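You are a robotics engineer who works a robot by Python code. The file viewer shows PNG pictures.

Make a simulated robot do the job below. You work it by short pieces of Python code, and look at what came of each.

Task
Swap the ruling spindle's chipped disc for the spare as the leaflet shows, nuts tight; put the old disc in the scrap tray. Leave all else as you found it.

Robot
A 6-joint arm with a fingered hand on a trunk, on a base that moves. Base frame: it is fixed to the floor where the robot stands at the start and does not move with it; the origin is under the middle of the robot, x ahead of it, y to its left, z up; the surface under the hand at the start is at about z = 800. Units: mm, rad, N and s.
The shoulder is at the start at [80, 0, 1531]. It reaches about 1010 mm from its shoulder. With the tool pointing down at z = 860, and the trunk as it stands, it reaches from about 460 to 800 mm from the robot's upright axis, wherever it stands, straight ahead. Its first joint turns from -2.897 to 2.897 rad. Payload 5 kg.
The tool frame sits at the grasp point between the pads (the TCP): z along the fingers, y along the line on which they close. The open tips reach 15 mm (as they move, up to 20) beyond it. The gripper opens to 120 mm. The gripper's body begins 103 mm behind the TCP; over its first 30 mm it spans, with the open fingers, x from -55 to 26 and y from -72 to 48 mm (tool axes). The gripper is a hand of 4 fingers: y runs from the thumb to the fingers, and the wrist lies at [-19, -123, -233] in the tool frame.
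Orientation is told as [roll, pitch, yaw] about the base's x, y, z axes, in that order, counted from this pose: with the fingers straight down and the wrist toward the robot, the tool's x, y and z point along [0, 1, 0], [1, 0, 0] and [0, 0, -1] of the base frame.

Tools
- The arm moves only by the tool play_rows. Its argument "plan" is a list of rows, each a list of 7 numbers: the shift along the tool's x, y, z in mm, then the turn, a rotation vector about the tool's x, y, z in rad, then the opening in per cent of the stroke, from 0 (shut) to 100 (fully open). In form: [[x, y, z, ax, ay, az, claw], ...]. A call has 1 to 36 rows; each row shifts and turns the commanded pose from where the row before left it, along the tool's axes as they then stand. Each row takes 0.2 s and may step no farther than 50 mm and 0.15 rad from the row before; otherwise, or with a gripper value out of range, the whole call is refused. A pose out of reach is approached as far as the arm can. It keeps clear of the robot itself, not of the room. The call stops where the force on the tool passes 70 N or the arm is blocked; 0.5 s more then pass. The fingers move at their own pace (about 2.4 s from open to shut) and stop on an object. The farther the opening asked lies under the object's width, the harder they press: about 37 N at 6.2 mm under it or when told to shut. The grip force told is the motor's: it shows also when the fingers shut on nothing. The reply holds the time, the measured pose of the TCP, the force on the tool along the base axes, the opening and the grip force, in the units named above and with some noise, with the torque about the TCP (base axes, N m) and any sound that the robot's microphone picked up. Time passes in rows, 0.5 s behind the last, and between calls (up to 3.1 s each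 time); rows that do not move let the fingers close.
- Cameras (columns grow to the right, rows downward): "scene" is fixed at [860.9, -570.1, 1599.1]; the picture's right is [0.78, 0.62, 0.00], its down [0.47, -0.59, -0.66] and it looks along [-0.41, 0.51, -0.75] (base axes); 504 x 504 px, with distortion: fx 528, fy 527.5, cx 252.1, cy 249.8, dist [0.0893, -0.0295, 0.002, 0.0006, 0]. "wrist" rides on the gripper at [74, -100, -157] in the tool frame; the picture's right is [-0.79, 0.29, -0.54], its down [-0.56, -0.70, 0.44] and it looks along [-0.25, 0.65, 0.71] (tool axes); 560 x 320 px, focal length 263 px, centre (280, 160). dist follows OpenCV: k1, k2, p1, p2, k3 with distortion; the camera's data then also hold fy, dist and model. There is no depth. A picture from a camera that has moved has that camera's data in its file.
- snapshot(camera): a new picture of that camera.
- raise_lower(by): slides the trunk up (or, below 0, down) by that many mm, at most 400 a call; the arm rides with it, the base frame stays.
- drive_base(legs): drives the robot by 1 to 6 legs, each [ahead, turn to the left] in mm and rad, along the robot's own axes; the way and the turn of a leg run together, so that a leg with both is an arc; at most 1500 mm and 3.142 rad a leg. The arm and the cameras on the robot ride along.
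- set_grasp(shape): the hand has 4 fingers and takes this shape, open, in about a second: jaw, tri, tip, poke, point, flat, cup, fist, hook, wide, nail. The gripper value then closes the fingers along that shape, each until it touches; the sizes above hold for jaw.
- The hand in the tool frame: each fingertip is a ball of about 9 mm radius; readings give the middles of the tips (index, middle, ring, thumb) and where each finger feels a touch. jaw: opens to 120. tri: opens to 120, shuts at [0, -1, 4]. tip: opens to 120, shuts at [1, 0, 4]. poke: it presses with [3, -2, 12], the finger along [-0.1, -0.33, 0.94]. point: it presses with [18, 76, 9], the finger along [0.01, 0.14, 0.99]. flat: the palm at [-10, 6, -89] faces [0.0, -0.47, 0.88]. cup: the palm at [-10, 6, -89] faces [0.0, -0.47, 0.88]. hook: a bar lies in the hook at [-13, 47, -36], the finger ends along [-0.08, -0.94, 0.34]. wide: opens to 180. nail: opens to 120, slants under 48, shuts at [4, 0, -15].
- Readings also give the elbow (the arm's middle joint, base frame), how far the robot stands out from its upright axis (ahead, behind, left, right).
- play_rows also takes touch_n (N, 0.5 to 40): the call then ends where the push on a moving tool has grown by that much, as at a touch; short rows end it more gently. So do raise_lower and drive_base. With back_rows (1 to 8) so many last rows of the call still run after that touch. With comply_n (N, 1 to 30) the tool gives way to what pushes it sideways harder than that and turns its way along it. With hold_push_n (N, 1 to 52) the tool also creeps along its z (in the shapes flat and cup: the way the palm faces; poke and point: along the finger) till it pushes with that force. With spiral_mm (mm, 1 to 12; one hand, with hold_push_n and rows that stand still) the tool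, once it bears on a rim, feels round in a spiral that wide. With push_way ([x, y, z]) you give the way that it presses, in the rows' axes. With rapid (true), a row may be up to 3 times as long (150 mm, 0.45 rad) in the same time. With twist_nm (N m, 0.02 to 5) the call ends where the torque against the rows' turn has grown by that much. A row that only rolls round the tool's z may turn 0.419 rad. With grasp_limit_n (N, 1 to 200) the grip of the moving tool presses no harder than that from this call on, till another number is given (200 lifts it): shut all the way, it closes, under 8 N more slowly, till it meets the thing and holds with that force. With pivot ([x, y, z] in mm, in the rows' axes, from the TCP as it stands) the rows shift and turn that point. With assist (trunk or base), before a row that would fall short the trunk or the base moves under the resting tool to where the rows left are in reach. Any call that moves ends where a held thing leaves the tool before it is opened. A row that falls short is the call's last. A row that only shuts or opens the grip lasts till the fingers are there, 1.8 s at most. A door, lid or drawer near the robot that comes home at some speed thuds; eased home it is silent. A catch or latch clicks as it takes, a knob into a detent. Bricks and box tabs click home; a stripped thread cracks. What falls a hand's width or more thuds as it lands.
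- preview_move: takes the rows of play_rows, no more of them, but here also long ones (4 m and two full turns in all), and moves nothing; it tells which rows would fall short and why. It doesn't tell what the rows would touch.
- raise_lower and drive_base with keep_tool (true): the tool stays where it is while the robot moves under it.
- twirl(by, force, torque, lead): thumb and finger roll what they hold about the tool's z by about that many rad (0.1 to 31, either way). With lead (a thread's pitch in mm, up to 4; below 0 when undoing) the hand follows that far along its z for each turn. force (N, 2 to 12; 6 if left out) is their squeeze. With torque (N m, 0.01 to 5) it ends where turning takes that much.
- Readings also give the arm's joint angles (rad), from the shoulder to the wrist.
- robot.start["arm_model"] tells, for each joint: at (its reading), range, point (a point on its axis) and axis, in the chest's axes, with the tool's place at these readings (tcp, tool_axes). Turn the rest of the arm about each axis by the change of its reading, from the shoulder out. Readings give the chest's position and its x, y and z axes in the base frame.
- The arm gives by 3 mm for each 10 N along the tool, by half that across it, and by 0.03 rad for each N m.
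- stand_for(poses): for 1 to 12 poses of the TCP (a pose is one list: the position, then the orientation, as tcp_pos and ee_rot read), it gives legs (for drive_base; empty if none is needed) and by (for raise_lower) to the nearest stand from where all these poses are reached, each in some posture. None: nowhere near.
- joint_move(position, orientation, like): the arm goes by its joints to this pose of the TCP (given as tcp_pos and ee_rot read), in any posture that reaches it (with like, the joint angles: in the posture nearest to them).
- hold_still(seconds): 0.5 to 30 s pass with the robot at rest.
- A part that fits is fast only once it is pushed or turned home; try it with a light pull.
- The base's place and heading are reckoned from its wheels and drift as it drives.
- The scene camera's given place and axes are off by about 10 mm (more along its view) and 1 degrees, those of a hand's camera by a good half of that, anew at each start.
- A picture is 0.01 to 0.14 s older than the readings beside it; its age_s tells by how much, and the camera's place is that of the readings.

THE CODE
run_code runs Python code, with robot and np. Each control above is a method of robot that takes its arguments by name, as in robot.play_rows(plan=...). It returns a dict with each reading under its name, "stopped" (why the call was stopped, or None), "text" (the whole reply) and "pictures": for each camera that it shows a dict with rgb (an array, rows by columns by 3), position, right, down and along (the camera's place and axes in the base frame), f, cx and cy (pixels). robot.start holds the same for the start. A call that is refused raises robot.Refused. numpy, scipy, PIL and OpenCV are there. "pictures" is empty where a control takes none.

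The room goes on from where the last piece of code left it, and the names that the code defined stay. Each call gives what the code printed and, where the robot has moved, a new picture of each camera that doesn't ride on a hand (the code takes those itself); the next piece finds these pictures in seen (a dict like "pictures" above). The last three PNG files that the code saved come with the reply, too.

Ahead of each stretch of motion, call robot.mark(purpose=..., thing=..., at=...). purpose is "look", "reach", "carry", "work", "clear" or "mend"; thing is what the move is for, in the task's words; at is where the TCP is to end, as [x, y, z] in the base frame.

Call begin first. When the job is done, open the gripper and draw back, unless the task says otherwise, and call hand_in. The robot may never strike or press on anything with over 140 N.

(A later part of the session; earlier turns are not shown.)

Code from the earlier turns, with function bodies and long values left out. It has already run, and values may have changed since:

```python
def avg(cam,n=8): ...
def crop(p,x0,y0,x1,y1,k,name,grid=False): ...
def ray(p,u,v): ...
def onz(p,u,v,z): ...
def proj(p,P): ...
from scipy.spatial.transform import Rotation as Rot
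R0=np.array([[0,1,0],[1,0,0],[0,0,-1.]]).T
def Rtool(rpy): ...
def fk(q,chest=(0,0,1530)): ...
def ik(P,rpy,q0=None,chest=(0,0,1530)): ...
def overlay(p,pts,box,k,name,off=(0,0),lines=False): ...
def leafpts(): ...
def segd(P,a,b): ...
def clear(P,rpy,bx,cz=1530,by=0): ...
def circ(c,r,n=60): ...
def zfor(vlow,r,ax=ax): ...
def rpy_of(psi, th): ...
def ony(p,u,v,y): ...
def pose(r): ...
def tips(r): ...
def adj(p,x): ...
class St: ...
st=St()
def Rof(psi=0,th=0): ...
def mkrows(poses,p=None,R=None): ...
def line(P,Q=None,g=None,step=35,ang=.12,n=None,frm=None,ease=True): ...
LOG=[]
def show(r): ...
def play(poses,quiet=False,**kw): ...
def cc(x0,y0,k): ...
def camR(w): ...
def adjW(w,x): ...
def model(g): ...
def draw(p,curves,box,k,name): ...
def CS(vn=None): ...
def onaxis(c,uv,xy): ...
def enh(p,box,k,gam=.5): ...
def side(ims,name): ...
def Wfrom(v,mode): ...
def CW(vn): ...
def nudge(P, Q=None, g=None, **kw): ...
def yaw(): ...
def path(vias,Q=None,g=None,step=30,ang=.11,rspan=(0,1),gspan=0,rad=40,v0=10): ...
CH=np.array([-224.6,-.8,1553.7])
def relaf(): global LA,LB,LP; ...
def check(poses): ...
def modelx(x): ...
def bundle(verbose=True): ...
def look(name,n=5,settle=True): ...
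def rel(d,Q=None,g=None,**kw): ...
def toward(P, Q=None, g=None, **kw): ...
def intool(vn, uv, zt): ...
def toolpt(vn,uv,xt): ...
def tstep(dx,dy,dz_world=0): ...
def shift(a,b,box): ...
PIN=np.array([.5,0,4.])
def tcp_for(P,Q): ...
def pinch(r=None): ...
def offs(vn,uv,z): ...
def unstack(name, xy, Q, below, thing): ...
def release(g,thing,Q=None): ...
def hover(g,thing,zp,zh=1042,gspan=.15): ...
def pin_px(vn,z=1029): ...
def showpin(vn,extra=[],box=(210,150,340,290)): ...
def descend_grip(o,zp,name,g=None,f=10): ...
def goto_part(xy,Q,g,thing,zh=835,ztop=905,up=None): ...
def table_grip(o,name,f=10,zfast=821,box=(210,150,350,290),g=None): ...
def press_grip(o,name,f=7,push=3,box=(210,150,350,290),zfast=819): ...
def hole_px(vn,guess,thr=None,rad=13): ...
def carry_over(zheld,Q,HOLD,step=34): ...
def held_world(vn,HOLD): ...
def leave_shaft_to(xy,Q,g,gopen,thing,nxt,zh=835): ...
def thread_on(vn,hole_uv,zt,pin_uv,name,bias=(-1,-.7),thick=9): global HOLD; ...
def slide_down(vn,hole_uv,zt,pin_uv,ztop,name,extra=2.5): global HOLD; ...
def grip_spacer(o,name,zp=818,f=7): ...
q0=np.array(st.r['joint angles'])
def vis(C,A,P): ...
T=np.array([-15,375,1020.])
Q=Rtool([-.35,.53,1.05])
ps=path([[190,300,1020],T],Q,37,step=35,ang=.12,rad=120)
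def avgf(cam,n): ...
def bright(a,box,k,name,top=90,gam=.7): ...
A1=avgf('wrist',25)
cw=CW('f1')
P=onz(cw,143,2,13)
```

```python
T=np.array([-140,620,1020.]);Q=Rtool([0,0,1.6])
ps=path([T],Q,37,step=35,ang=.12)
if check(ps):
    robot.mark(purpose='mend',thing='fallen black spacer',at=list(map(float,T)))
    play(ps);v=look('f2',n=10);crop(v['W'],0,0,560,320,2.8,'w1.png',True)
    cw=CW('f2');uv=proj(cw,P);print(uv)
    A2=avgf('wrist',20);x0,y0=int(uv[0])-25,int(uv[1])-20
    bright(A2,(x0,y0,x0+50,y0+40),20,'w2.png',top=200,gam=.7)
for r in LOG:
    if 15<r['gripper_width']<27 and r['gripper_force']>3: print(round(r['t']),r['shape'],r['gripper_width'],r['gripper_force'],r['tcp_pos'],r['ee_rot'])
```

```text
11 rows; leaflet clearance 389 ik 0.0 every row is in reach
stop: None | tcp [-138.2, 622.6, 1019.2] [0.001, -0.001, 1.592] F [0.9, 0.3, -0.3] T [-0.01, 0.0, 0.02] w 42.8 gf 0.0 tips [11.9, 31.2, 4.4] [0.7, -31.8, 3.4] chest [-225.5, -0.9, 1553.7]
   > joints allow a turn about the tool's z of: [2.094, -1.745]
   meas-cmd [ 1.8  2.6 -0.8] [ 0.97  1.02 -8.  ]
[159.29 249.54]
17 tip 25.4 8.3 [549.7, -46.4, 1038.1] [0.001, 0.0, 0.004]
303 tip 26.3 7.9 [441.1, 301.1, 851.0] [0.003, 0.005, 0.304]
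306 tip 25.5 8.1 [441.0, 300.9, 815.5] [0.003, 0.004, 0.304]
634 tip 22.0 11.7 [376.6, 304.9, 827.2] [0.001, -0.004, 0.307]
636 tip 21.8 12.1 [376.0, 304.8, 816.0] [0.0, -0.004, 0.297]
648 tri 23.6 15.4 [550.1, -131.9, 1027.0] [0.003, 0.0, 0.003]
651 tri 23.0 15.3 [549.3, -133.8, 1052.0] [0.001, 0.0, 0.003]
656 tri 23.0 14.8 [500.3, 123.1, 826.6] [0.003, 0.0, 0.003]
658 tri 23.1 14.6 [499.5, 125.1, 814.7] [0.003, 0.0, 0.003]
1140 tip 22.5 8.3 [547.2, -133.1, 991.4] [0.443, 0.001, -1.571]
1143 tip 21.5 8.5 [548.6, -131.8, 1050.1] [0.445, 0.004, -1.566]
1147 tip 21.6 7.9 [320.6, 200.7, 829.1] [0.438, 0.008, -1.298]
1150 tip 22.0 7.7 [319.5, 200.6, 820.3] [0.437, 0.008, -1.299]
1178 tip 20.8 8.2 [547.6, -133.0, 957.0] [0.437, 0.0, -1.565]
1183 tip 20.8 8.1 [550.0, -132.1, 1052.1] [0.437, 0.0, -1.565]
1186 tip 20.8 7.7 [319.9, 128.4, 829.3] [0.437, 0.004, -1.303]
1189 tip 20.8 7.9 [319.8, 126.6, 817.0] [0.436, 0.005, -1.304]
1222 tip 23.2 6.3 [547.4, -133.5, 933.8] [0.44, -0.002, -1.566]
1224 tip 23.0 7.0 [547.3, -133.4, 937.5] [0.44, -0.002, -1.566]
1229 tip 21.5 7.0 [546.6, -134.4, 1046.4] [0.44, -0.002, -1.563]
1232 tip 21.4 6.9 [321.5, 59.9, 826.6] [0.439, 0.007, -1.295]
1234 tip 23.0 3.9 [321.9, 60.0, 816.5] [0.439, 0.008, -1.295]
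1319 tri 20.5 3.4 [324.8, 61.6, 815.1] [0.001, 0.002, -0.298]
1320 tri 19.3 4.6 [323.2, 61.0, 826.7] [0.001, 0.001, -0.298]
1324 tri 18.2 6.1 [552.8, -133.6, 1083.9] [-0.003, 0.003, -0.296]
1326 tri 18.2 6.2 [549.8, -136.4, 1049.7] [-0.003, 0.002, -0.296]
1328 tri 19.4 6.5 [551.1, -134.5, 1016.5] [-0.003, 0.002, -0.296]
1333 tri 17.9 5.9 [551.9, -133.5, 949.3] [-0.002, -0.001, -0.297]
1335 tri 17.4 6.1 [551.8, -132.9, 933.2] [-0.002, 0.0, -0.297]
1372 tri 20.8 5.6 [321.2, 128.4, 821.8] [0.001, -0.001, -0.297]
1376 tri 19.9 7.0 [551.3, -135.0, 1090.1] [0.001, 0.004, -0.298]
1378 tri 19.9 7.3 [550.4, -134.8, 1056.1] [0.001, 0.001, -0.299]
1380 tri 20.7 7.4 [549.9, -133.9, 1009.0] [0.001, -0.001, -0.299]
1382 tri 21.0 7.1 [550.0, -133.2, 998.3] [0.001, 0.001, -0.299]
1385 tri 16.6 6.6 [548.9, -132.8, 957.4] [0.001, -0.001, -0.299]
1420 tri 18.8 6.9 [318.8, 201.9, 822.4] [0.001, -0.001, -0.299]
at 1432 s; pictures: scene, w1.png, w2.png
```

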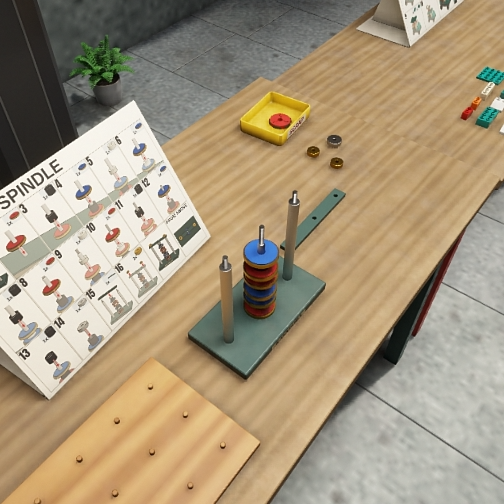

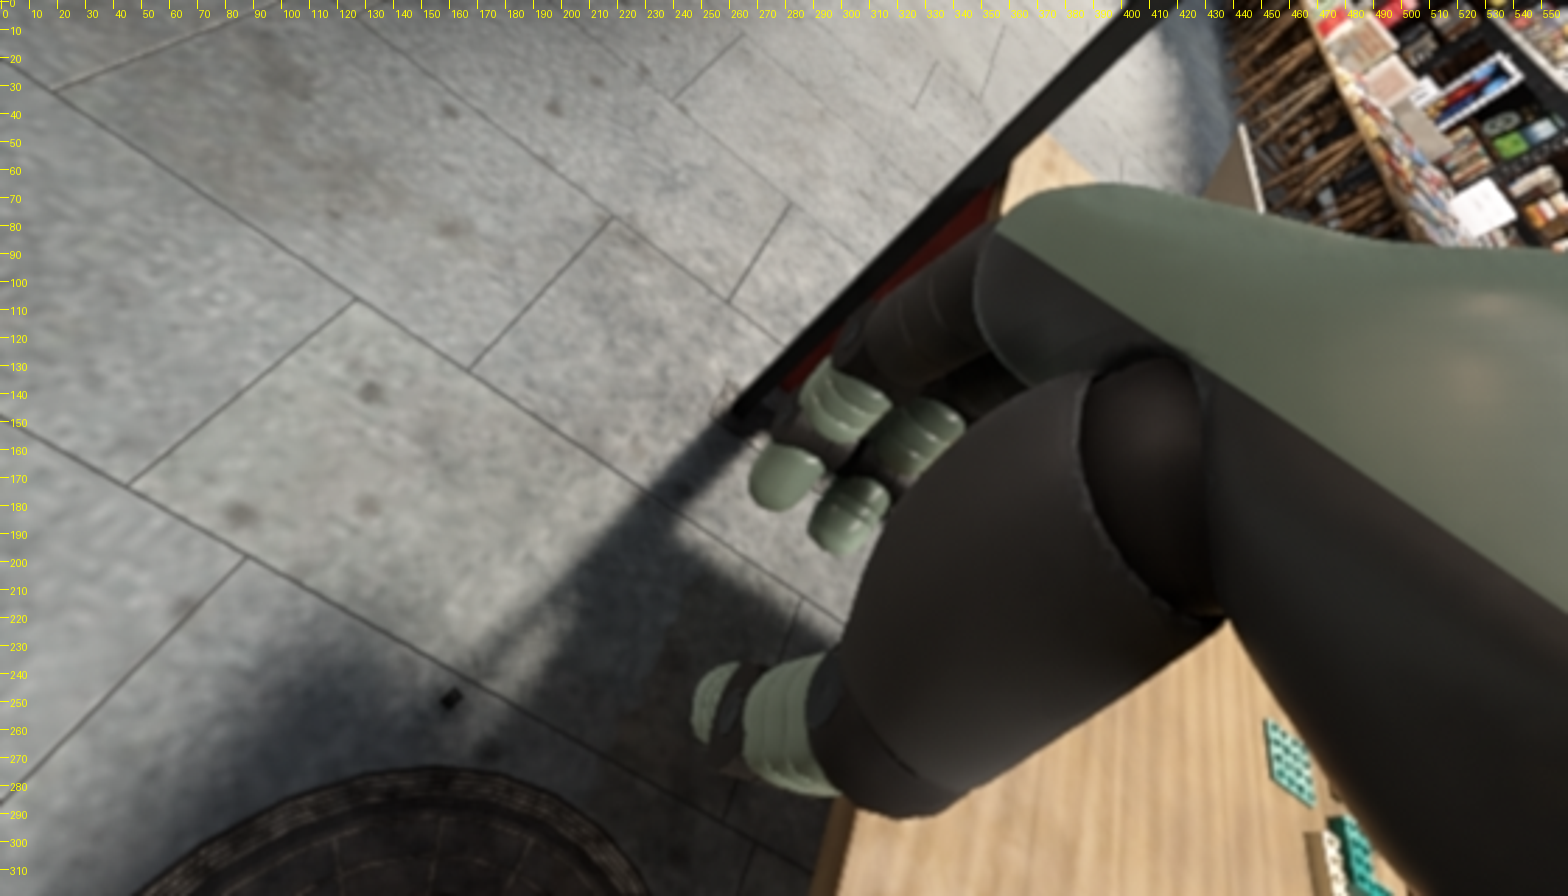

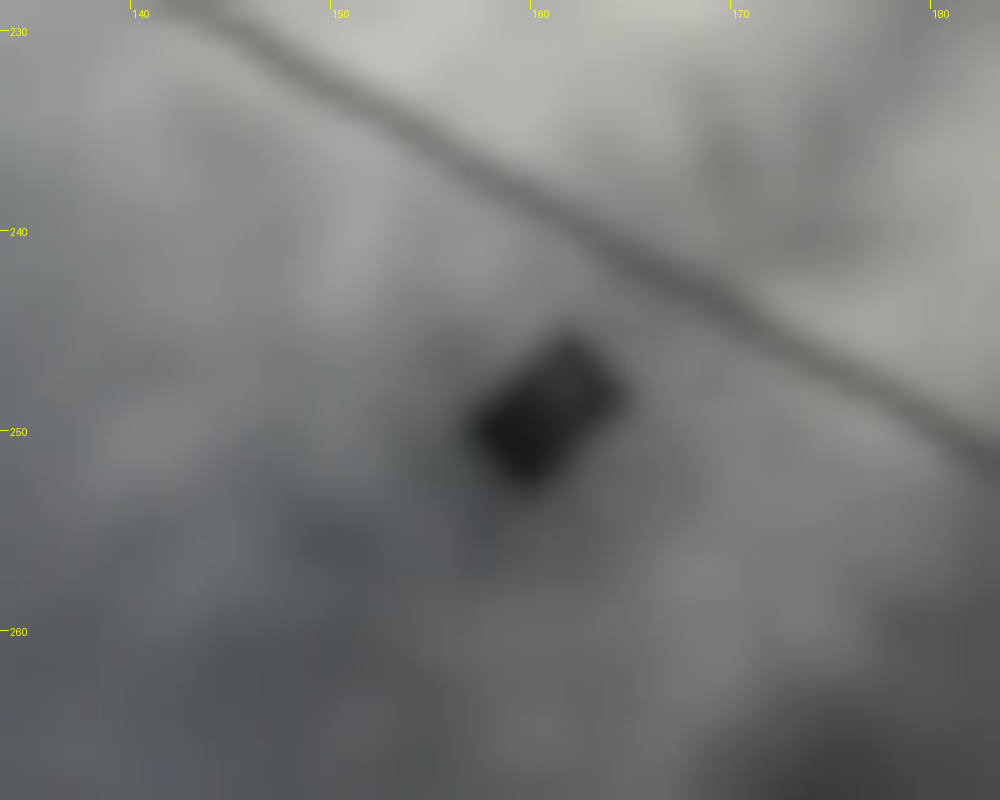

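```python
cw=CW('f2');cn=np.array([onz(cw,*uv,13) for uv in [(157,250),(162,245),(165,248.3),(160,253)]]);print(cn,cn.mean(0))
e1=(cn[1]-cn[0]+cn[2]-cn[3])/2;e2=(cn[2]-cn[1]+cn[3]-cn[0])/2;print(e1,np.arctan2(e1[1],e1[0]),e2,np.arctan2(e2[1],e2[0]))
SP=cn.mean(0)
print(robot.start['stands out'],st.r['stands out'],st.r['trunk travel left (down, up)'])
for head,fw in [(1.6,170),(1.65,220),(1.7,260),(1.75,300)]:
  B=np.array([-226+fw*np.cos(head),fw*np.sin(head),0]);Rb=Rot.from_euler('z',-head).as_matrix()
  for yw in (1.4,1.6,1.8):
    rpy=[-.87,0,yw-head];q,e=ik(Rb@(SP-B),rpy,None,np.array([0,0,725]));pts=fk(q,np.array([0,0,725]))[2]
    print(head,fw,yw,round(e,1),q,'elbow',(Rb.T@pts[3]+B).round(),'leg dist',round(np.linalg.norm(B[:2]-[99,447])))
for th in (.6,.7,.8):
  for yw in (-1.57,-1.35):
    for z in (985,1080): print(th,yw,z,clear([550,-132,z],[th,0,yw],-226,1554))
```

```text
[[-139.77  805.33   13.  ]
 [-134.46  830.02   13.  ]
 [-117.48  824.79   13.  ]
 [-123.71  801.12   13.  ]] [-128.85  815.31   13.  ]
[ 5.77 24.18  0.  ] 1.336515453101506 [16.52 -4.72  0.  ] -0.2783784147012329
[687.0, 296.0, 338.0, 338.0] [296.0, 296.0, 700.0, 338.0] [-833.0, 7.0]
1.6 170 1.4 0.0 [-0.14  0.39  0.    0.72 -1.2  -0.98  0.69] elbow [-265.  439.  364.] leg dist 431
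1.6 170 1.6 0.0 [-0.1   0.26 -0.    0.93 -1.18 -0.81  0.5 ] elbow [-252.  389.  341.] leg dist 431
1.6 170 1.8 0.0 [-0.04  0.16 -0.    1.07 -1.11 -0.6   0.29] elbow [-241.  352.  329.] leg dist 431
1.65 220 1.4 0.0 [-0.07  0.21  0.    0.99 -1.15 -1.    0.58] elbow [-268.  422.  336.] leg dist 411
1.65 220 1.6 0.0 [-0.03  0.11 -0.    1.14 -1.13 -0.81  0.42] elbow [-258.  380.  324.] leg dist 411
1.65 220 1.8 0.0 [ 0.04  0.02  0.    1.24 -1.05 -0.59  0.21] elbow [-251.  346.  319.] leg dist 411
1.7 260 1.4 0.0 [ 0.02  0.1   0.    1.15 -1.13 -0.99  0.52] elbow [-279.  415.  324.] leg dist 405
1.7 260 1.6 0.0 [ 0.07  0.   -0.    1.26 -1.11 -0.78  0.36] elbow [-272.  376.  318.] leg dist 405
1.7 260 1.8 0.0 [ 0.15 -0.08 -0.    1.34 -1.02 -0.54  0.14] elbow [-270.  345.  316.] leg dist 405
1.75 300 1.4 0.0 [ 0.12 -0.    0.    1.27 -1.12 -0.95  0.47] elbow [-296.  411.  318.] leg dist 408
1.75 300 1.6 0.0 [ 0.19 -0.09  0.    1.36 -1.09 -0.72  0.31] elbow [-294.  375.  316.] leg dist 408
1.75 300 1.8 0.0 [ 0.29 -0.16  0.    1.43 -0.96 -0.47  0.05] elbow [-297.  347.  317.] leg dist 408
0.6 -1.57 985 (0, [120, 111, 213], array([ 0.02,  0.44, -0.  ,  1.14, -0.73, -1.1 ,  1.94]))
0.6 -1.57 1080 (0, [145, 145, 262], array([ 0.02,  0.45,  0.  ,  1.4 , -0.66, -1.31,  1.75]))
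0.6 -1.35 985 (0, [117, 96, 190], array([ 0.08,  0.38,  0.  ,  1.24, -0.57, -0.95,  1.65]))
0.6 -1.35 1080 (0, [139, 138, 248], array([ 0.08,  0.39, -0.  ,  1.49, -0.49, -1.18,  1.49]))
0.7 -1.57 985 (0, [120, 100, 193], array([ 0.02,  0.39, -0.  ,  1.17, -0.77, -1.01,  2.03]))
0.7 -1.57 1080 (0, [141, 139, 244], array([ 0.02,  0.4 ,  0.  ,  1.44, -0.68, -1.22,  1.83]))
0.7 -1.35 985 (0, [121, 84, 167], array([ 0.09,  0.33, -0.  ,  1.26, -0.58, -0.85,  1.72]))
0.7 -1.35 1080 (0, [138, 131, 228], array([ 0.09,  0.34,  0.  ,  1.52, -0.49, -1.08,  1.55]))
0.8 -1.57 985 (0, [122, 89, 172], array([ 0.02,  0.35,  0.  ,  1.18, -0.84, -0.92,  2.15]))
0.8 -1.57 1080 (0, [139, 131, 224], array([ 0.02,  0.35,  0.  ,  1.46, -0.72, -1.12,  1.92]))
0.8 -1.35 985 (0, [126, 71, 145], array([ 0.1 ,  0.3 , -0.  ,  1.26, -0.62, -0.74,  1.81]))
0.8 -1.35 1080 (0, [140, 123, 206], array([ 0.1 ,  0.3 , -0.  ,  1.54, -0.49, -0.97,  1.62]))
at 1432 s; pictures: none, as the robot has not moved
```

```python
def tri2(ca,ua,cb,ub):
    A=np.zeros((3,3));b=np.zeros(3)
    for c,u in ((ca,ua),(cb,ub)):
        o=np.array(c['position']);d=onz(c,*u,0)-o;d/=np.linalg.norm(d);M_=np.eye(3)-np.outer(d,d);A+=M_;b+=M_@o
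    return np.linalg.solve(A,b)
# silhouette check on the standing spacer
ca=CW('k1a')
for zt_,L in [(822,20),(826,24)]:
    h=onz(ca,*cc(190,140,6)(438,496),zt_)
    draw(ca,[circ(h,13,50),circ(h,6,30),circ(h-[0,0,L],13,50)],(225,195,290,255),12,f'w{L}.png')
cf=CW('f1')
for z in (200,250,300,350): print(z,onz(cf,60,133,z),onz(cf,55,157,z),onz(cf,146,237,z))
print(robot.stand_for(poses=[[-129,815,16,-.87,0,1.31],[-129,815,150,-.87,0,1.31],[-129,815,16,-.87,0,1.2]])['text'])
```

```text
200 [-238.77  300.17  200.  ] [-235.36  229.67  200.  ] [ 59.66   9.84 200.  ]
250 [-232.9   305.97  250.  ] [-229.66  239.11  250.  ] [ 50.14  30.62 250.  ]
300 [-227.02  311.77  300.  ] [-223.96  248.55  300.  ] [ 40.63  51.39 300.  ]
350 [-221.15  317.58  350.  ] [-218.26  257.99  350.  ] [ 31.12  72.17 350.  ]
legs: [[0.0, -1.374], [-382.4, 0.0], [0.0, 1.374]]
by: -800.0
at 1432 s; pictures: scene, w20.png, w24.png
```

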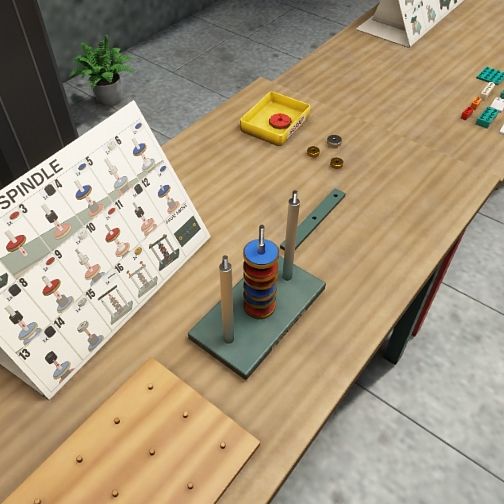

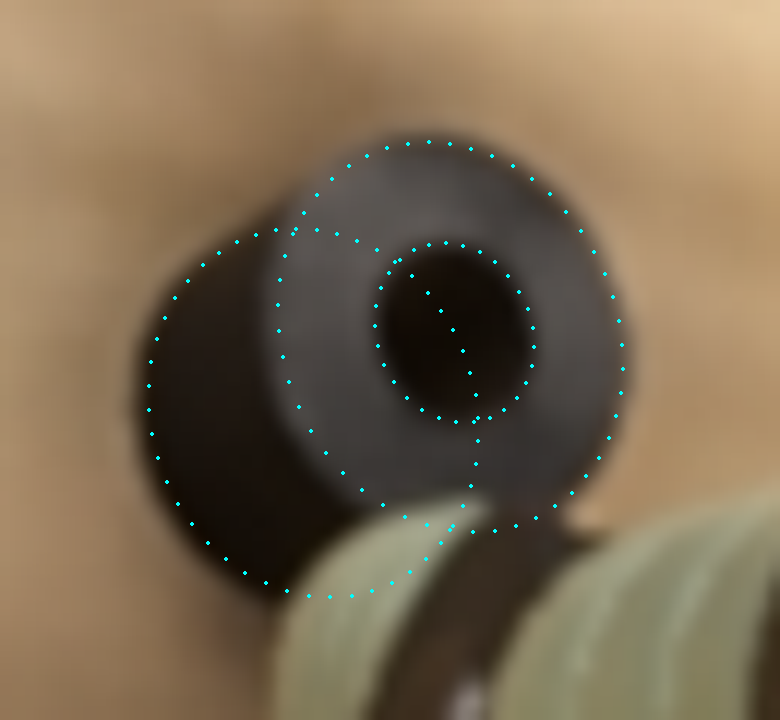

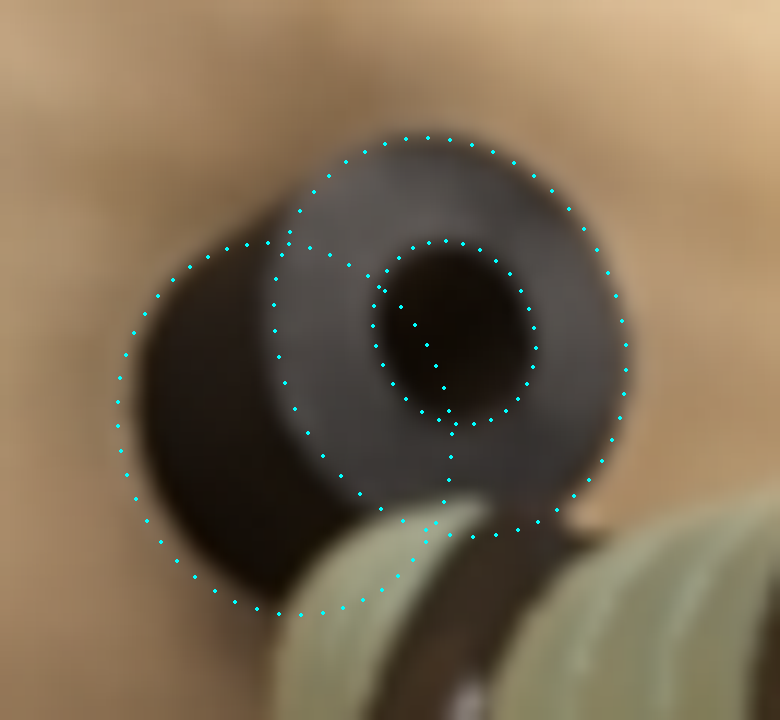

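```python
robot.mark(purpose='mend',thing='fallen black spacer',at=[-129.,815.,16.])
B0=st.r['robot x, y, heading'];print(B0)
r=robot.drive_base(legs=[[0,1.75]],keep_tool=True);show(r);print(r['robot x, y, heading'],r['joint angles'])
if not r['stopped']:
    r=robot.drive_base(legs=[[245,0]]);show(r);print(r['robot x, y, heading'],r['joint angles'],r['elbow'])
st.r=r;st.p,st.R=pose(r)
v=look('f3',n=6,settle=False);crop(v['W'],0,0,560,320,2.8,'w1.png',True);print(proj(CW('f3'),SP))
```

```text
[-227.0, -1.3, -0.003]
stop: None | tcp [-107.2, 617.9, 1020.3] [0.001, -0.003, 1.553] F [0.1, 0.4, -0.3] T [0.02, 0.0, 0.02] w 42.8 gf 0.0 tips [11.9, 31.2, 4.4] [0.7, -31.8, 3.4] chest [-225.6, -0.4, 1553.4]
[-228.8, -0.4, 1.699] [0.463, 0.178, 0.0, 1.78, 0.194, -1.339, -0.302]
stop: None | tcp [-137.5, 858.4, 1019.5] [-0.001, -0.004, 1.553] F [0.0, -0.5, 1.1] T [0.04, -0.01, -0.02] w 42.8 gf 0.0 tips [11.9, 31.2, 4.4] [0.7, -31.8, 3.4] chest [-254.8, 239.3, 1553.3]
[-258.9, 239.9, 1.703] [0.463, 0.178, 0.0, 1.78, 0.192, -1.339, -0.302] [-227.9, 422.2, 1157.0]
[118.29 312.97]
at 1449 s; pictures: scene, w1.png
```

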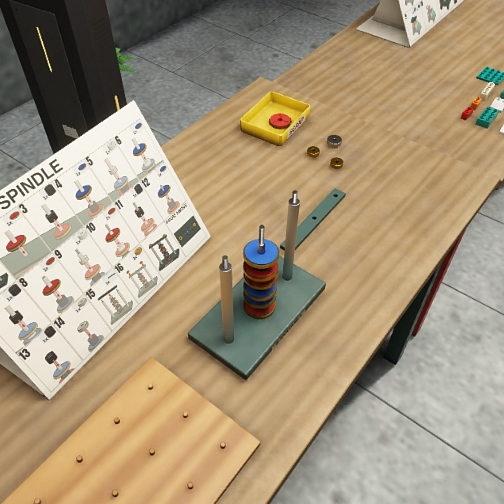

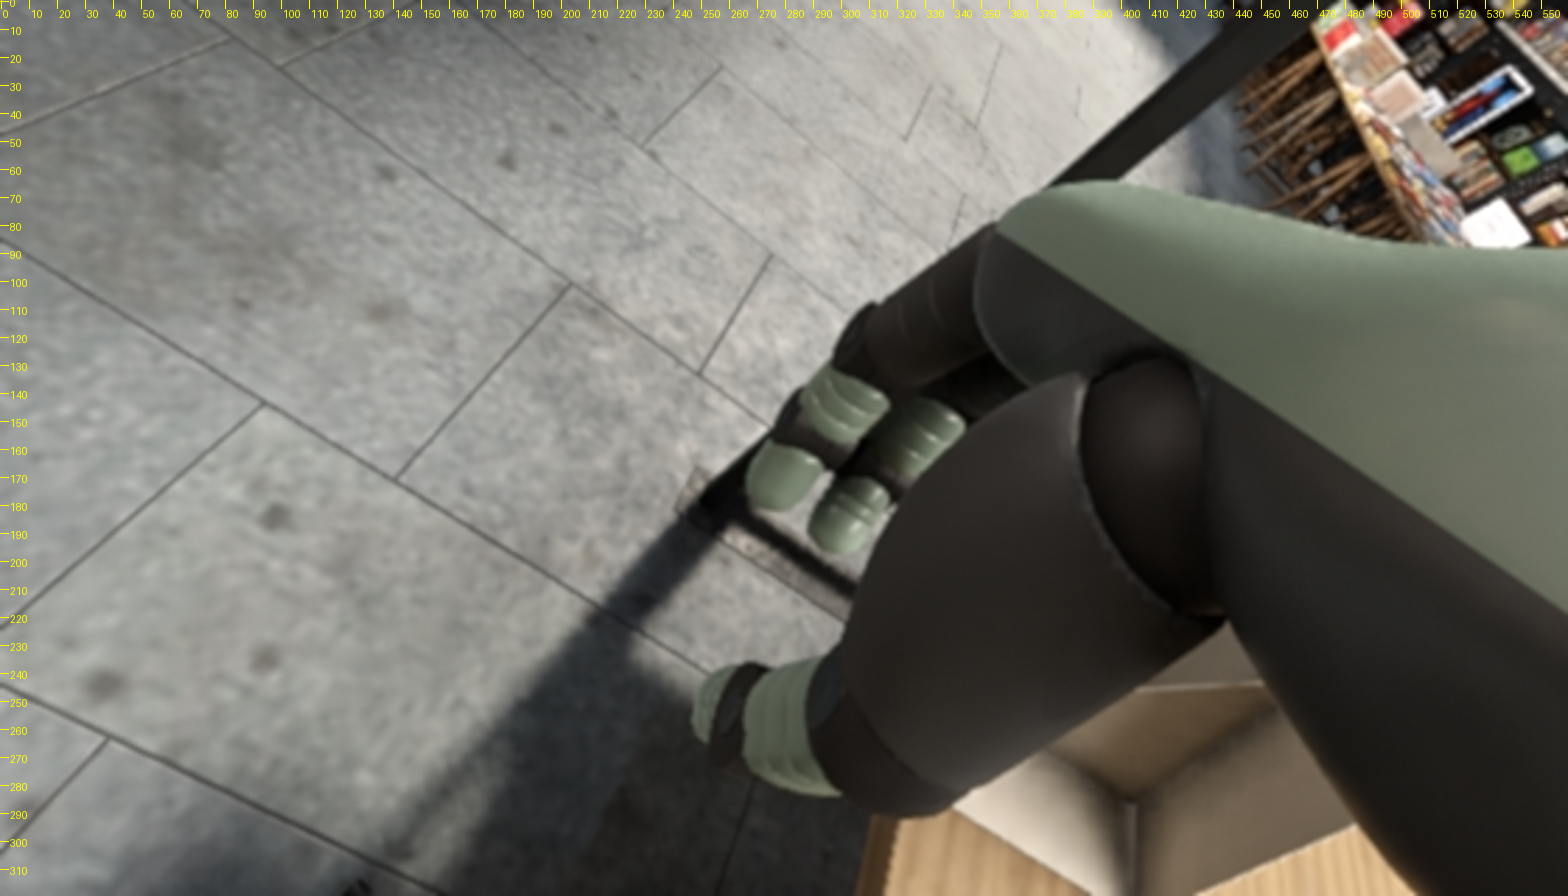

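```python
print(onz(CW('f3'),127,317,14))
r=robot.raise_lower(by=-400);show(r)
if not r['stopped']: r=robot.raise_lower(by=-400);show(r)
print(r['elbow'],r['trunk travel left (down, up)'],r['joint angles'],r['chest axes'])
st.r=r;st.p,st.R=pose(r)
v=look('f4',n=6,settle=False);crop(v['W'],0,0,560,320,2.8,'w1.png',True);print(proj(CW('f4'),SP))
```

```text
[-97.42 814.12  14.  ]
stop: None | tcp [-139.2, 860.2, 620.7] [-0.001, -0.003, 1.553] F [0.2, -0.8, 0.4] T [-0.03, 0.0, 0.01] w 42.8 gf 0.0 tips [11.9, 31.2, 4.4] [0.7, -31.8, 3.4] chest [-256.5, 241.6, 1155.5]
stop: None | tcp [-139.0, 860.4, 219.9] [-0.001, -0.003, 1.553] F [0.7, 0.0, -1.2] T [-0.03, 0.01, 0.02] w 42.8 gf 0.2 tips [11.9, 31.2, 4.4] [0.7, -31.8, 3.4] chest [-257.0, 242.0, 755.9]
[-231.7, 422.9, 362.4] [-33.0, 807.0] [0.464, 0.176, 0.0, 1.777, 0.194, -1.333, -0.304] [[-0.128, 0.9918, -0.0001], [-0.9918, -0.128, 0.0001], [0.0001, 0.0001, 1.0]]
[182.59 298.95]
at 1460 s; pictures: scene, w1.png
```

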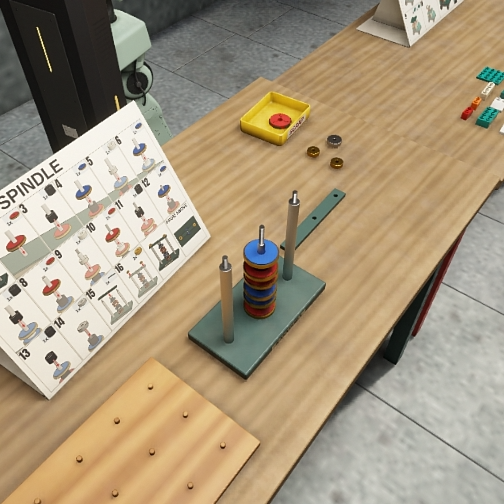

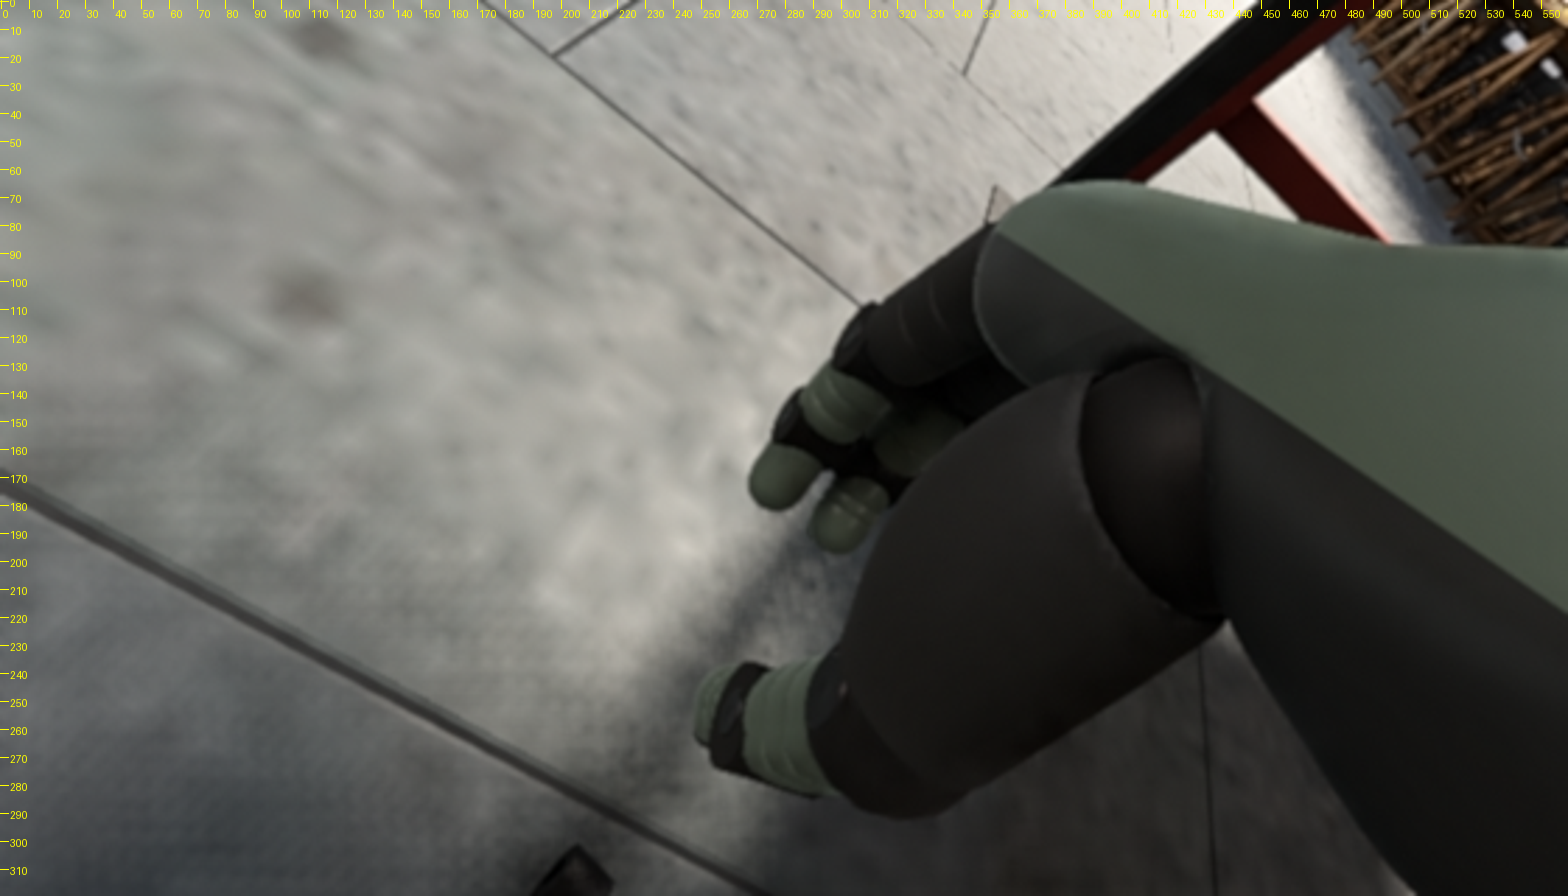

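```python
SP2=onz(CW('f4'),204,316,14);print(SP2,PIN)
r=robot.set_grasp(shape='tip');st.r=r;show(r)
QF=Rtool([-.87,0,1.27]);T=tcp_for([SP2[0],SP2[1],85],QF);st.g=100
ps=path([T],QF,38,step=25,ang=.11,rspan=(0,.9))
full=ps+line(tcp_for([SP2[0],SP2[1],9],QF),frm=ps[-1],step=20)
t=robot.preview_move(plan=mkrows(full))['text'];print(t)
if 'every row' in t.split('\n')[0]:
    play(ps);print(st.r['elbow'],st.r['joint angles'],st.r['fingertips'])
    v=look('f5',n=10);crop(v['W'],0,0,560,320,2.8,'w1.png',True);uv=proj(CW('f5'),SP2);print(uv)
    A2=avgf('wrist',15);x0,y0=int(uv[0])-40,int(uv[1])-35
    bright(A2,(x0,y0,x0+80,y0+70),12,'w2.png',top=150,gam=.6)
```

```text
[-96.61 808.45  14.  ] [0.5 0.  4. ]
stop: None | tcp [-139.0, 860.3, 219.6] [-0.001, -0.003, 1.553] F [0.1, -0.7, -0.3] T [0.0, 0.01, 0.0] w 108.5 gf 0.1 tips [0.1, 67.6, 3.2] [-0.5, -69.4, 2.3] chest [-257.0, 242.0, 755.9]
would fall short: row 9, 10, 11, 12, 13, 14 (row 9: the arm would meet the robot's body; short by 10.0 mm and 0.052 rad; no clear posture reaches the last pose from here; with assist the robot looks for a place from which the rows are in reach)
fingertips at the last pose, as now bent (base frame): [[-76.0, 874.0, 9.0], [-131.0, 814.0, 54.0], [-129.0, 808.0, 79.0], [-118.0, 741.0, 10.0]]
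at 1460 s; pictures: scene
```

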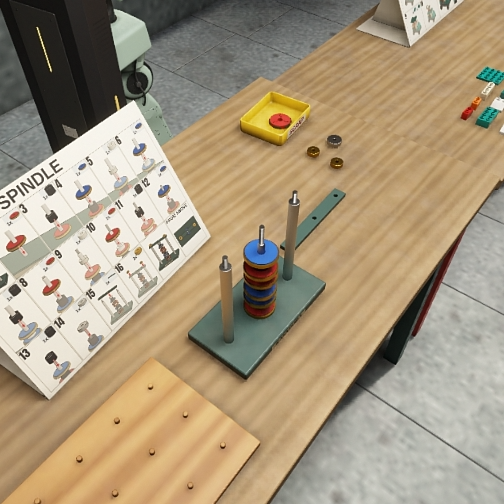

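```python
st.p,st.R=pose(st.r)
def pv(ps): return robot.preview_move(plan=mkrows(ps))['text'].split('\n')[0][:170]
def mk(roll,pitch,yw,P=SP2):
    return Rot.from_euler('z',yw).as_matrix()@Rot.from_euler('y',pitch).as_matrix()@Rot.from_euler('x',roll).as_matrix()@R0
for roll in (-.87,-.75,-.6,-.3,0,.4,.7):
    Q=Rtool([roll,0,1.27]);ps=line(tcp_for([SP2[0],SP2[1],85],Q),Q,38,n=5);ps+=line(tcp_for([SP2[0],SP2[1],9],Q),frm=ps[-1],n=4)
    print(roll,pv(ps))
for roll in (-.87,-.8):
  for h in (9,):
    Q=Rtool([roll,0,1.27]);print(robot.stand_for(poses=[[*map(float,tcp_for([SP2[0],SP2[1],h],Q)),roll,0,1.27],[*map(float,tcp_for([SP2[0],SP2[1],90],Q)),roll,0,1.27]])['text'])
def ikw(P,rpy,B,head,cz,q0=None):
    Rb=Rot.from_euler('z',-head).as_matrix();B=np.array([*B,0.]);ch=np.array([0,0,cz])
    q,e=ik(Rb@(np.array(P)-B),[rpy[0],rpy[1],rpy[2]-head],q0,ch);pts=fk(q,ch)[2];return q,round(e,1),pts[[3,4,5]].round()
for back in (0,50,100):
  for cz in (756,800,850):
    B=np.array([-257,242])-back*np.array([np.cos(1.7),np.sin(1.7)])
    q,e,pts=ikw(tcp_for([SP2[0],SP2[1],9],QF),[-.87,0,1.27],B,1.7,cz);print(back,cz,q,e,pts.tolist())
```

```text
-0.87 would fall short: row 5, 6, 7, 8, 9 (row 5: the arm would meet the robot's body; short by 18.0 mm and 0.105 rad; no clear posture reaches the last pose from here; with as
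-0.75 would fall short: row 5, 6, 7, 8, 9 (row 5: the arm would meet the robot's body; short by 10.0 mm and 0.052 rad; the last pose is in reach with the trunk moved by 50.0 mm
-0.6 would fall short: row 6, 7, 8, 9 (row 6: the arm would meet the robot's body; short by 19.0 mm and 0.0 rad; the last pose is in reach with the trunk moved by 50.0 mm; wit
-0.3 would fall short: row 7, 8, 9 (row 7: the arm would meet the robot's body; short by 17.0 mm and 0.0 rad; the last pose is in reach with the trunk moved by 50.0 mm; with a
0 would fall short: row 7, 8, 9 (row 7: the arm would meet the robot's body; short by 12.0 mm and 0.0 rad; the last pose is in reach with the trunk moved by 50.0 mm; with a
0.4 would fall short: row 6, 7, 8, 9 (row 6: the arm would meet the robot's body; short by 12.0 mm and 0.0 rad; the last pose is in reach with the trunk moved by 50.0 mm; wit
0.7 would fall short: row 5, 6, 7, 8, 9 (row 5: the arm would meet the robot's body; short by 15.0 mm and 0.07 rad; no clear posture reaches the last pose from here; with ass
legs: None
by: None
legs: None
by: None
0 756 [ 0.07  0.25  0.    0.83 -1.22 -0.99  0.74] 0.0 [[219.0, -9.0, 372.0], [296.0, -14.0, 286.0], [499.0, -28.0, 177.0]]
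0 800 [ 0.07  0.5   0.    0.21 -1.48 -0.91  1.19] 0.5 [[308.0, -15.0, 461.0], [349.0, -18.0, 353.0], [499.0, -28.0, 178.0]]
0 850 [ 0.09  0.46 -0.    0.21 -1.53 -0.83  1.24] 35.6 [[295.0, -20.0, 503.0], [332.0, -23.0, 393.0], [474.0, -37.0, 212.0]]
50 756 [ 0.06  0.48 -0.    0.44 -1.32 -0.95  0.92] 0.0 [[302.0, -13.0, 413.0], [366.0, -17.0, 317.0], [549.0, -28.0, 177.0]]
50 800 [ 0.08  0.55  0.    0.21 -1.45 -0.86  1.13] 24.6 [[325.0, -18.0, 473.0], [371.0, -22.0, 367.0], [530.0, -34.0, 200.0]]
50 850 [ 0.1   0.51 -0.    0.21 -1.49 -0.79  1.19] 58.9 [[311.0, -23.0, 514.0], [354.0, -27.0, 406.0], [505.0, -42.0, 232.0]]
100 756 [ 0.07  0.63  0.    0.21 -1.38 -0.89  1.02] 22.6 [[352.0, -18.0, 451.0], [407.0, -22.0, 350.0], [579.0, -33.0, 196.0]]
100 800 [ 0.08  0.6   0.    0.21 -1.42 -0.82  1.08] 50.5 [[339.0, -21.0, 485.0], [391.0, -26.0, 381.0], [556.0, -39.0, 221.0]]
100 850 [ 0.1   0.56  0.    0.21 -1.46 -0.75  1.14] 83.9 [[326.0, -25.0, 525.0], [373.0, -30.0, 419.0], [532.0, -46.0, 252.0]]
at 1460 s; pictures: scene
```

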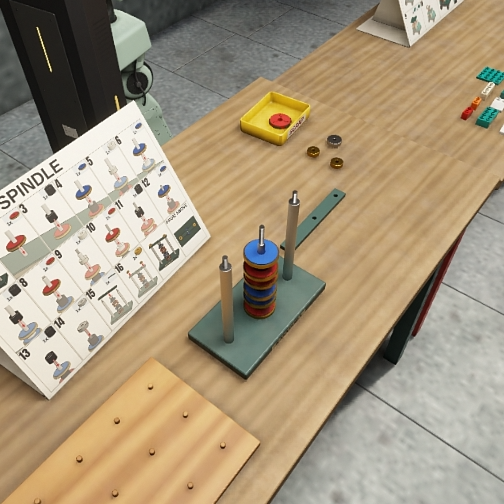

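```python
for roll in (-.85,-.8,-.75,-.7):
  for pitch in (0,.12):
    Q=mk(roll,pitch,1.27);e=list(map(float,Rot.from_matrix(Q@R0.T).as_euler('xyz')))
    s=robot.stand_for(poses=[[*map(float,tcp_for([SP2[0],SP2[1],h],Q)),*e] for h in (10,35,60)])
    print(roll,pitch,s['text'].replace('\n',' '),[ (cz,)+tuple(np.round(ikw(tcp_for([SP2[0],SP2[1],10],Q),e,[-257,242],1.7,cz)[0][[1,3]],2)) for cz in (790,806,820)])
```

```text
-0.85 0 legs: None by: None [(790, np.float64(0.35), np.float64(0.57)), (806, np.float64(0.5), np.float64(0.21)), (820, np.float64(0.49), np.float64(0.21))]
-0.85 0.12 legs: None by: None [(790, np.float64(0.38), np.float64(0.56)), (806, np.float64(0.53), np.float64(0.21)), (820, np.float64(0.52), np.float64(0.21))]
-0.8 0 legs: None by: None [(790, np.float64(0.3), np.float64(0.67)), (806, np.float64(0.37), np.float64(0.48)), (820, np.float64(0.49), np.float64(0.21))]
-0.8 0.12 legs: None by: None [(790, np.float64(0.34), np.float64(0.66)), (806, np.float64(0.42), np.float64(0.46)), (820, np.float64(0.52), np.float64(0.21))]
-0.75 0 legs: None by: None [(790, np.float64(0.26), np.float64(0.76)), (806, np.float64(0.32), np.float64(0.61)), (820, np.float64(0.41), np.float64(0.4))]
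-0.75 0.12 legs: None by: None [(790, np.float64(0.31), np.float64(0.74)), (806, np.float64(0.37), np.float64(0.58)), (820, np.float64(0.46), np.float64(0.34))]
-0.7 0 legs: None by: None [(790, np.float64(0.23), np.float64(0.83)), (806, np.float64(0.28), np.float64(0.7)), (820, np.float64(0.34), np.float64(0.55))]
-0.7 0.12 legs: None by: None [(790, np.float64(0.28), np.float64(0.8)), (806, np.float64(0.33), np.float64(0.67)), (820, np.float64(0.39), np.float64(0.51))]
at 1460 s; pictures: scene
```

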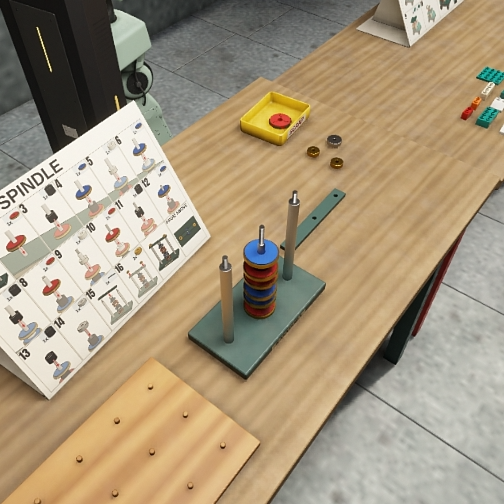

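```python
Bxy=np.array([-257,242.]);hd=1.699;Rb=Rot.from_euler('z',hd).as_matrix()
data=[]
for roll,yw,dx,dy in [(0,1.27,0,0),(-.4,1.27,0,0),(-.7,1.27,0,0),(-.87,1.27,0,0),(-.7,1.27,0,40),(-.7,1.27,0,80),(0,1.27,0,50),(0,1.27,0,90),(-.87,1.27,0,45),(-.5,1.27,0,70),(0,1.5,0,-40),(-.87,1.27,0,70)]:
    Q=Rtool([roll,0,yw]);zs=np.arange(230,-40,-9.)
    ps=line(tcp_for([SP2[0]+dx,SP2[1]+dy,zs[0]],Q),Q,38,n=3)+[(tcp_for([SP2[0]+dx,SP2[1]+dy,z],Q),Q,38) for z in zs[1:]]
    t=robot.preview_move(plan=mkrows(ps))['text'].split('\n')[0]
    import re
    m=re.search(r'\(row (\d+): ([^;]*); short by ([\d.]+)',t)
    if not m: print(roll,dx,dy,t[:60]);continue
    i=int(m.group(1))-1;P_=ps[i][0]+[0,0,min(9,float(m.group(3)))]
    q,e,pts=ikw(P_,[roll,0,yw],Bxy,hd,756);print(roll,dy,i,m.group(2)[:30],m.group(3),P_[2].round(),q[[1,3]],pts[:,[0,2]].tolist())
    if 'body' in m.group(2) and i>3: data.append(pts)
```

```text
0 0 22 the arm would meet the robot's 7.0 61.0 [0.05 1.47] [[130.0, 351.0], [222.0, 307.0], [421.0, 294.0]]
-0.4 0 21 the arm would meet the robot's 8.0 71.0 [0.05 1.46] [[137.0, 352.0], [239.0, 306.0], [460.0, 293.0]]
-0.7 0 18 the arm would meet the robot's 8.0 97.0 [0.09 1.4 ] [[154.0, 354.0], [258.0, 307.0], [487.0, 288.0]]
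-0.87 0 16 the arm would meet the robot's 11.0 116.0 [0.12 1.34] [[167.0, 356.0], [270.0, 306.0], [500.0, 281.0]]
-0.7 40 21 the arm would meet the robot's 4.0 66.0 [0.22 1.14] [[205.0, 367.0], [303.0, 306.0], [526.0, 257.0]]
-0.7 80 29 the arm is stretched 3.0 -7.0 [0.61 0.21] [[344.0, 446.0], [396.0, 343.0], [564.0, 186.0]]
0 50 25 the arm would meet the robot's 9.0 36.0 [0.18 1.22] [[180.0, 363.0], [269.0, 307.0], [471.0, 269.0]]
0 0 90 every row is in reach
-0.87 45 29 the arm is stretched 8.0 -2.0 [0.57 0.21] [[332.0, 434.0], [380.0, 330.0], [542.0, 165.0]]
-0.5 0 70 every row is in reach
0 -40 21 the arm would meet the robot's 4.0 67.0 [-0.02  1.56] [[106.0, 348.0], [192.0, 307.0], [377.0, 300.0]]
-0.87 70 27 the arm is stretched 10.0 17.0 [0.61 0.21] [[345.0, 445.0], [398.0, 343.0], [566.0, 185.0]]
at 1460 s; pictures: scene
```

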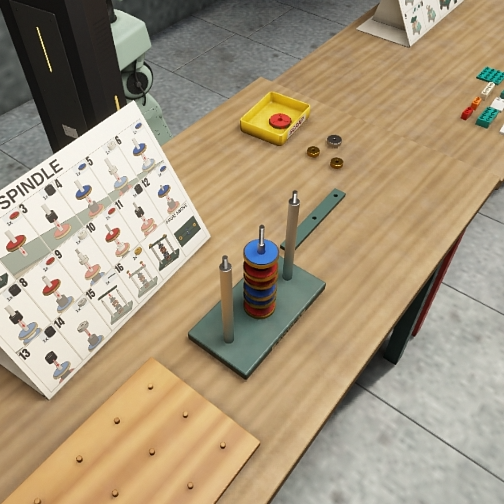

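```python
hv=np.array([np.cos(hd),np.sin(hd),0])
for roll in (-.87,-.82,-.78):
  for dy in (40,47,54,61,68):
    Q=Rtool([roll,0,1.27]);zs=np.arange(150,-40,-6.)
    ps=line(tcp_for(np.r_[SP2[:2],zs[0]]+dy*hv,Q),Q,38,n=3)+[(tcp_for(np.r_[SP2[:2],z]+dy*hv,Q),Q,38) for z in zs[1:]]
    t=robot.preview_move(plan=mkrows(ps))['text'].split('\n')[0]
    m=re.search(r'\(row (\d+): ([^;]*); short by ([\d.]+)',t)
    print(roll,dy,(m.group(2),zs[int(m.group(1))-3]+float(m.group(3))) if m else t[:40])
```

```text
-0.87 40 ('the arm is stretched', np.float64(-9.0))
-0.87 47 ('the arm is stretched', np.float64(-4.0))
-0.87 54 ('the arm is stretched', np.float64(1.0))
-0.87 61 ('the arm is stretched', np.float64(7.0))
-0.87 68 ('the arm is stretched', np.float64(14.0))
-0.82 40 ('the arm is stretched', np.float64(-19.0))
-0.82 47 ('the arm is stretched', np.float64(-14.0))
-0.82 54 ('the arm is stretched', np.float64(-8.0))
-0.82 61 ('the arm is stretched', np.float64(-3.0))
-0.82 68 ('the arm is stretched', np.float64(4.0))
-0.78 40 ("the arm would meet the robot's body", np.float64(62.0))
-0.78 47 ('the arm is stretched', np.float64(-23.0))
-0.78 54 ('the arm is stretched', np.float64(-17.0))
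-0.78 61 ('the arm is stretched', np.float64(-11.0))
-0.78 68 ('the arm is stretched', np.float64(-4.0))
at 1460 s; pictures: scene
```

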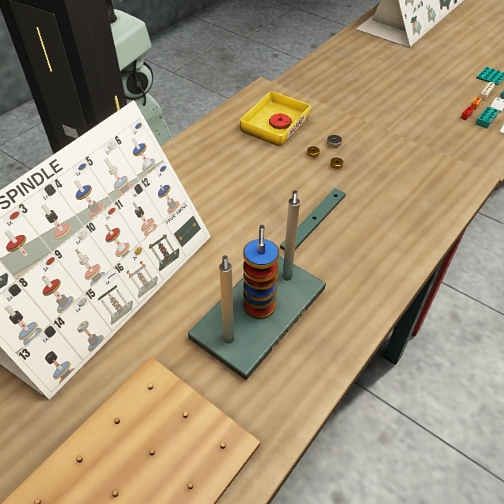

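```python
r=robot.drive_base(legs=[[-50,0]]);show(r);print(r['robot x, y, heading']);st.r=r;st.p,st.R=pose(r)
QF=Rtool([-.84,0,1.27]);T=tcp_for([SP2[0],SP2[1],72],QF)
ps=path([T],QF,38,step=25,ang=.11,rspan=(0,.9))
full=ps+line(tcp_for([SP2[0],SP2[1],8],QF),frm=ps[-1],step=10)
t=robot.preview_move(plan=mkrows(full))['text'];print(t)
if 'every row' in t.split('\n')[0]:
    play(ps);print(st.r['elbow'],st.r['joint angles'],st.r['fingertips'])
    v=look('f5',n=10);crop(v['W'],0,0,560,320,2.8,'w1.png',True);uv=proj(CW('f5'),SP2);print(uv)
    A2=avgf('wrist',15);x0,y0=int(uv[0])-40,int(uv[1])-35
    bright(A2,(x0,y0,x0+80,y0+70),12,'w2.png',top=150,gam=.6)
```

```text
stop: None | tcp [-133.0, 811.6, 218.7] [-0.001, -0.003, 1.554] F [0.1, -0.2, -0.3] T [-0.01, 0.04, -0.03] w 112.2 gf 0.2 tips [-0.1, 65.7, 3.7] [-0.5, -69.4, 2.3] chest [-248.7, 192.8, 757.2]
[-248.8, 195.5, 1.699]
every row is in reach
fingertips at the last pose, as now bent (base frame): [[-77.0, 871.0, 10.0], [-134.0, 815.0, 58.0], [-127.0, 808.0, 80.0], [-119.0, 741.0, 11.0]]
stop: None | tcp [-100.0, 808.8, 77.4] [-0.841, 0.003, 1.272] F [0.0, 0.5, -0.2] T [0.0, 0.0, 0.01] w 44.5 gf 0.1 tips [0.2, 30.7, 4.6] [0.4, -33.8, 4.2] chest [-248.7, 192.5, 757.2]
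   > joints allow a turn about the tool's z of: [0.524, -1.745]
   meas-cmd [-0.86 -0.43  2.36] [-3.16 -0.07  2.  ]
[-269.3, 423.6, 377.4] [0.068, 0.283, 0.0, 1.012, -1.072, -1.065, 0.51] [[0.2, 30.7, 4.6], [-11.1, -4.2, -56.0], [-32.9, -9.0, -64.6], [0.4, -33.8, 4.2]]
[206.45 196.84]
at 1465 s; pictures: scene, w1.png, w2.png
```

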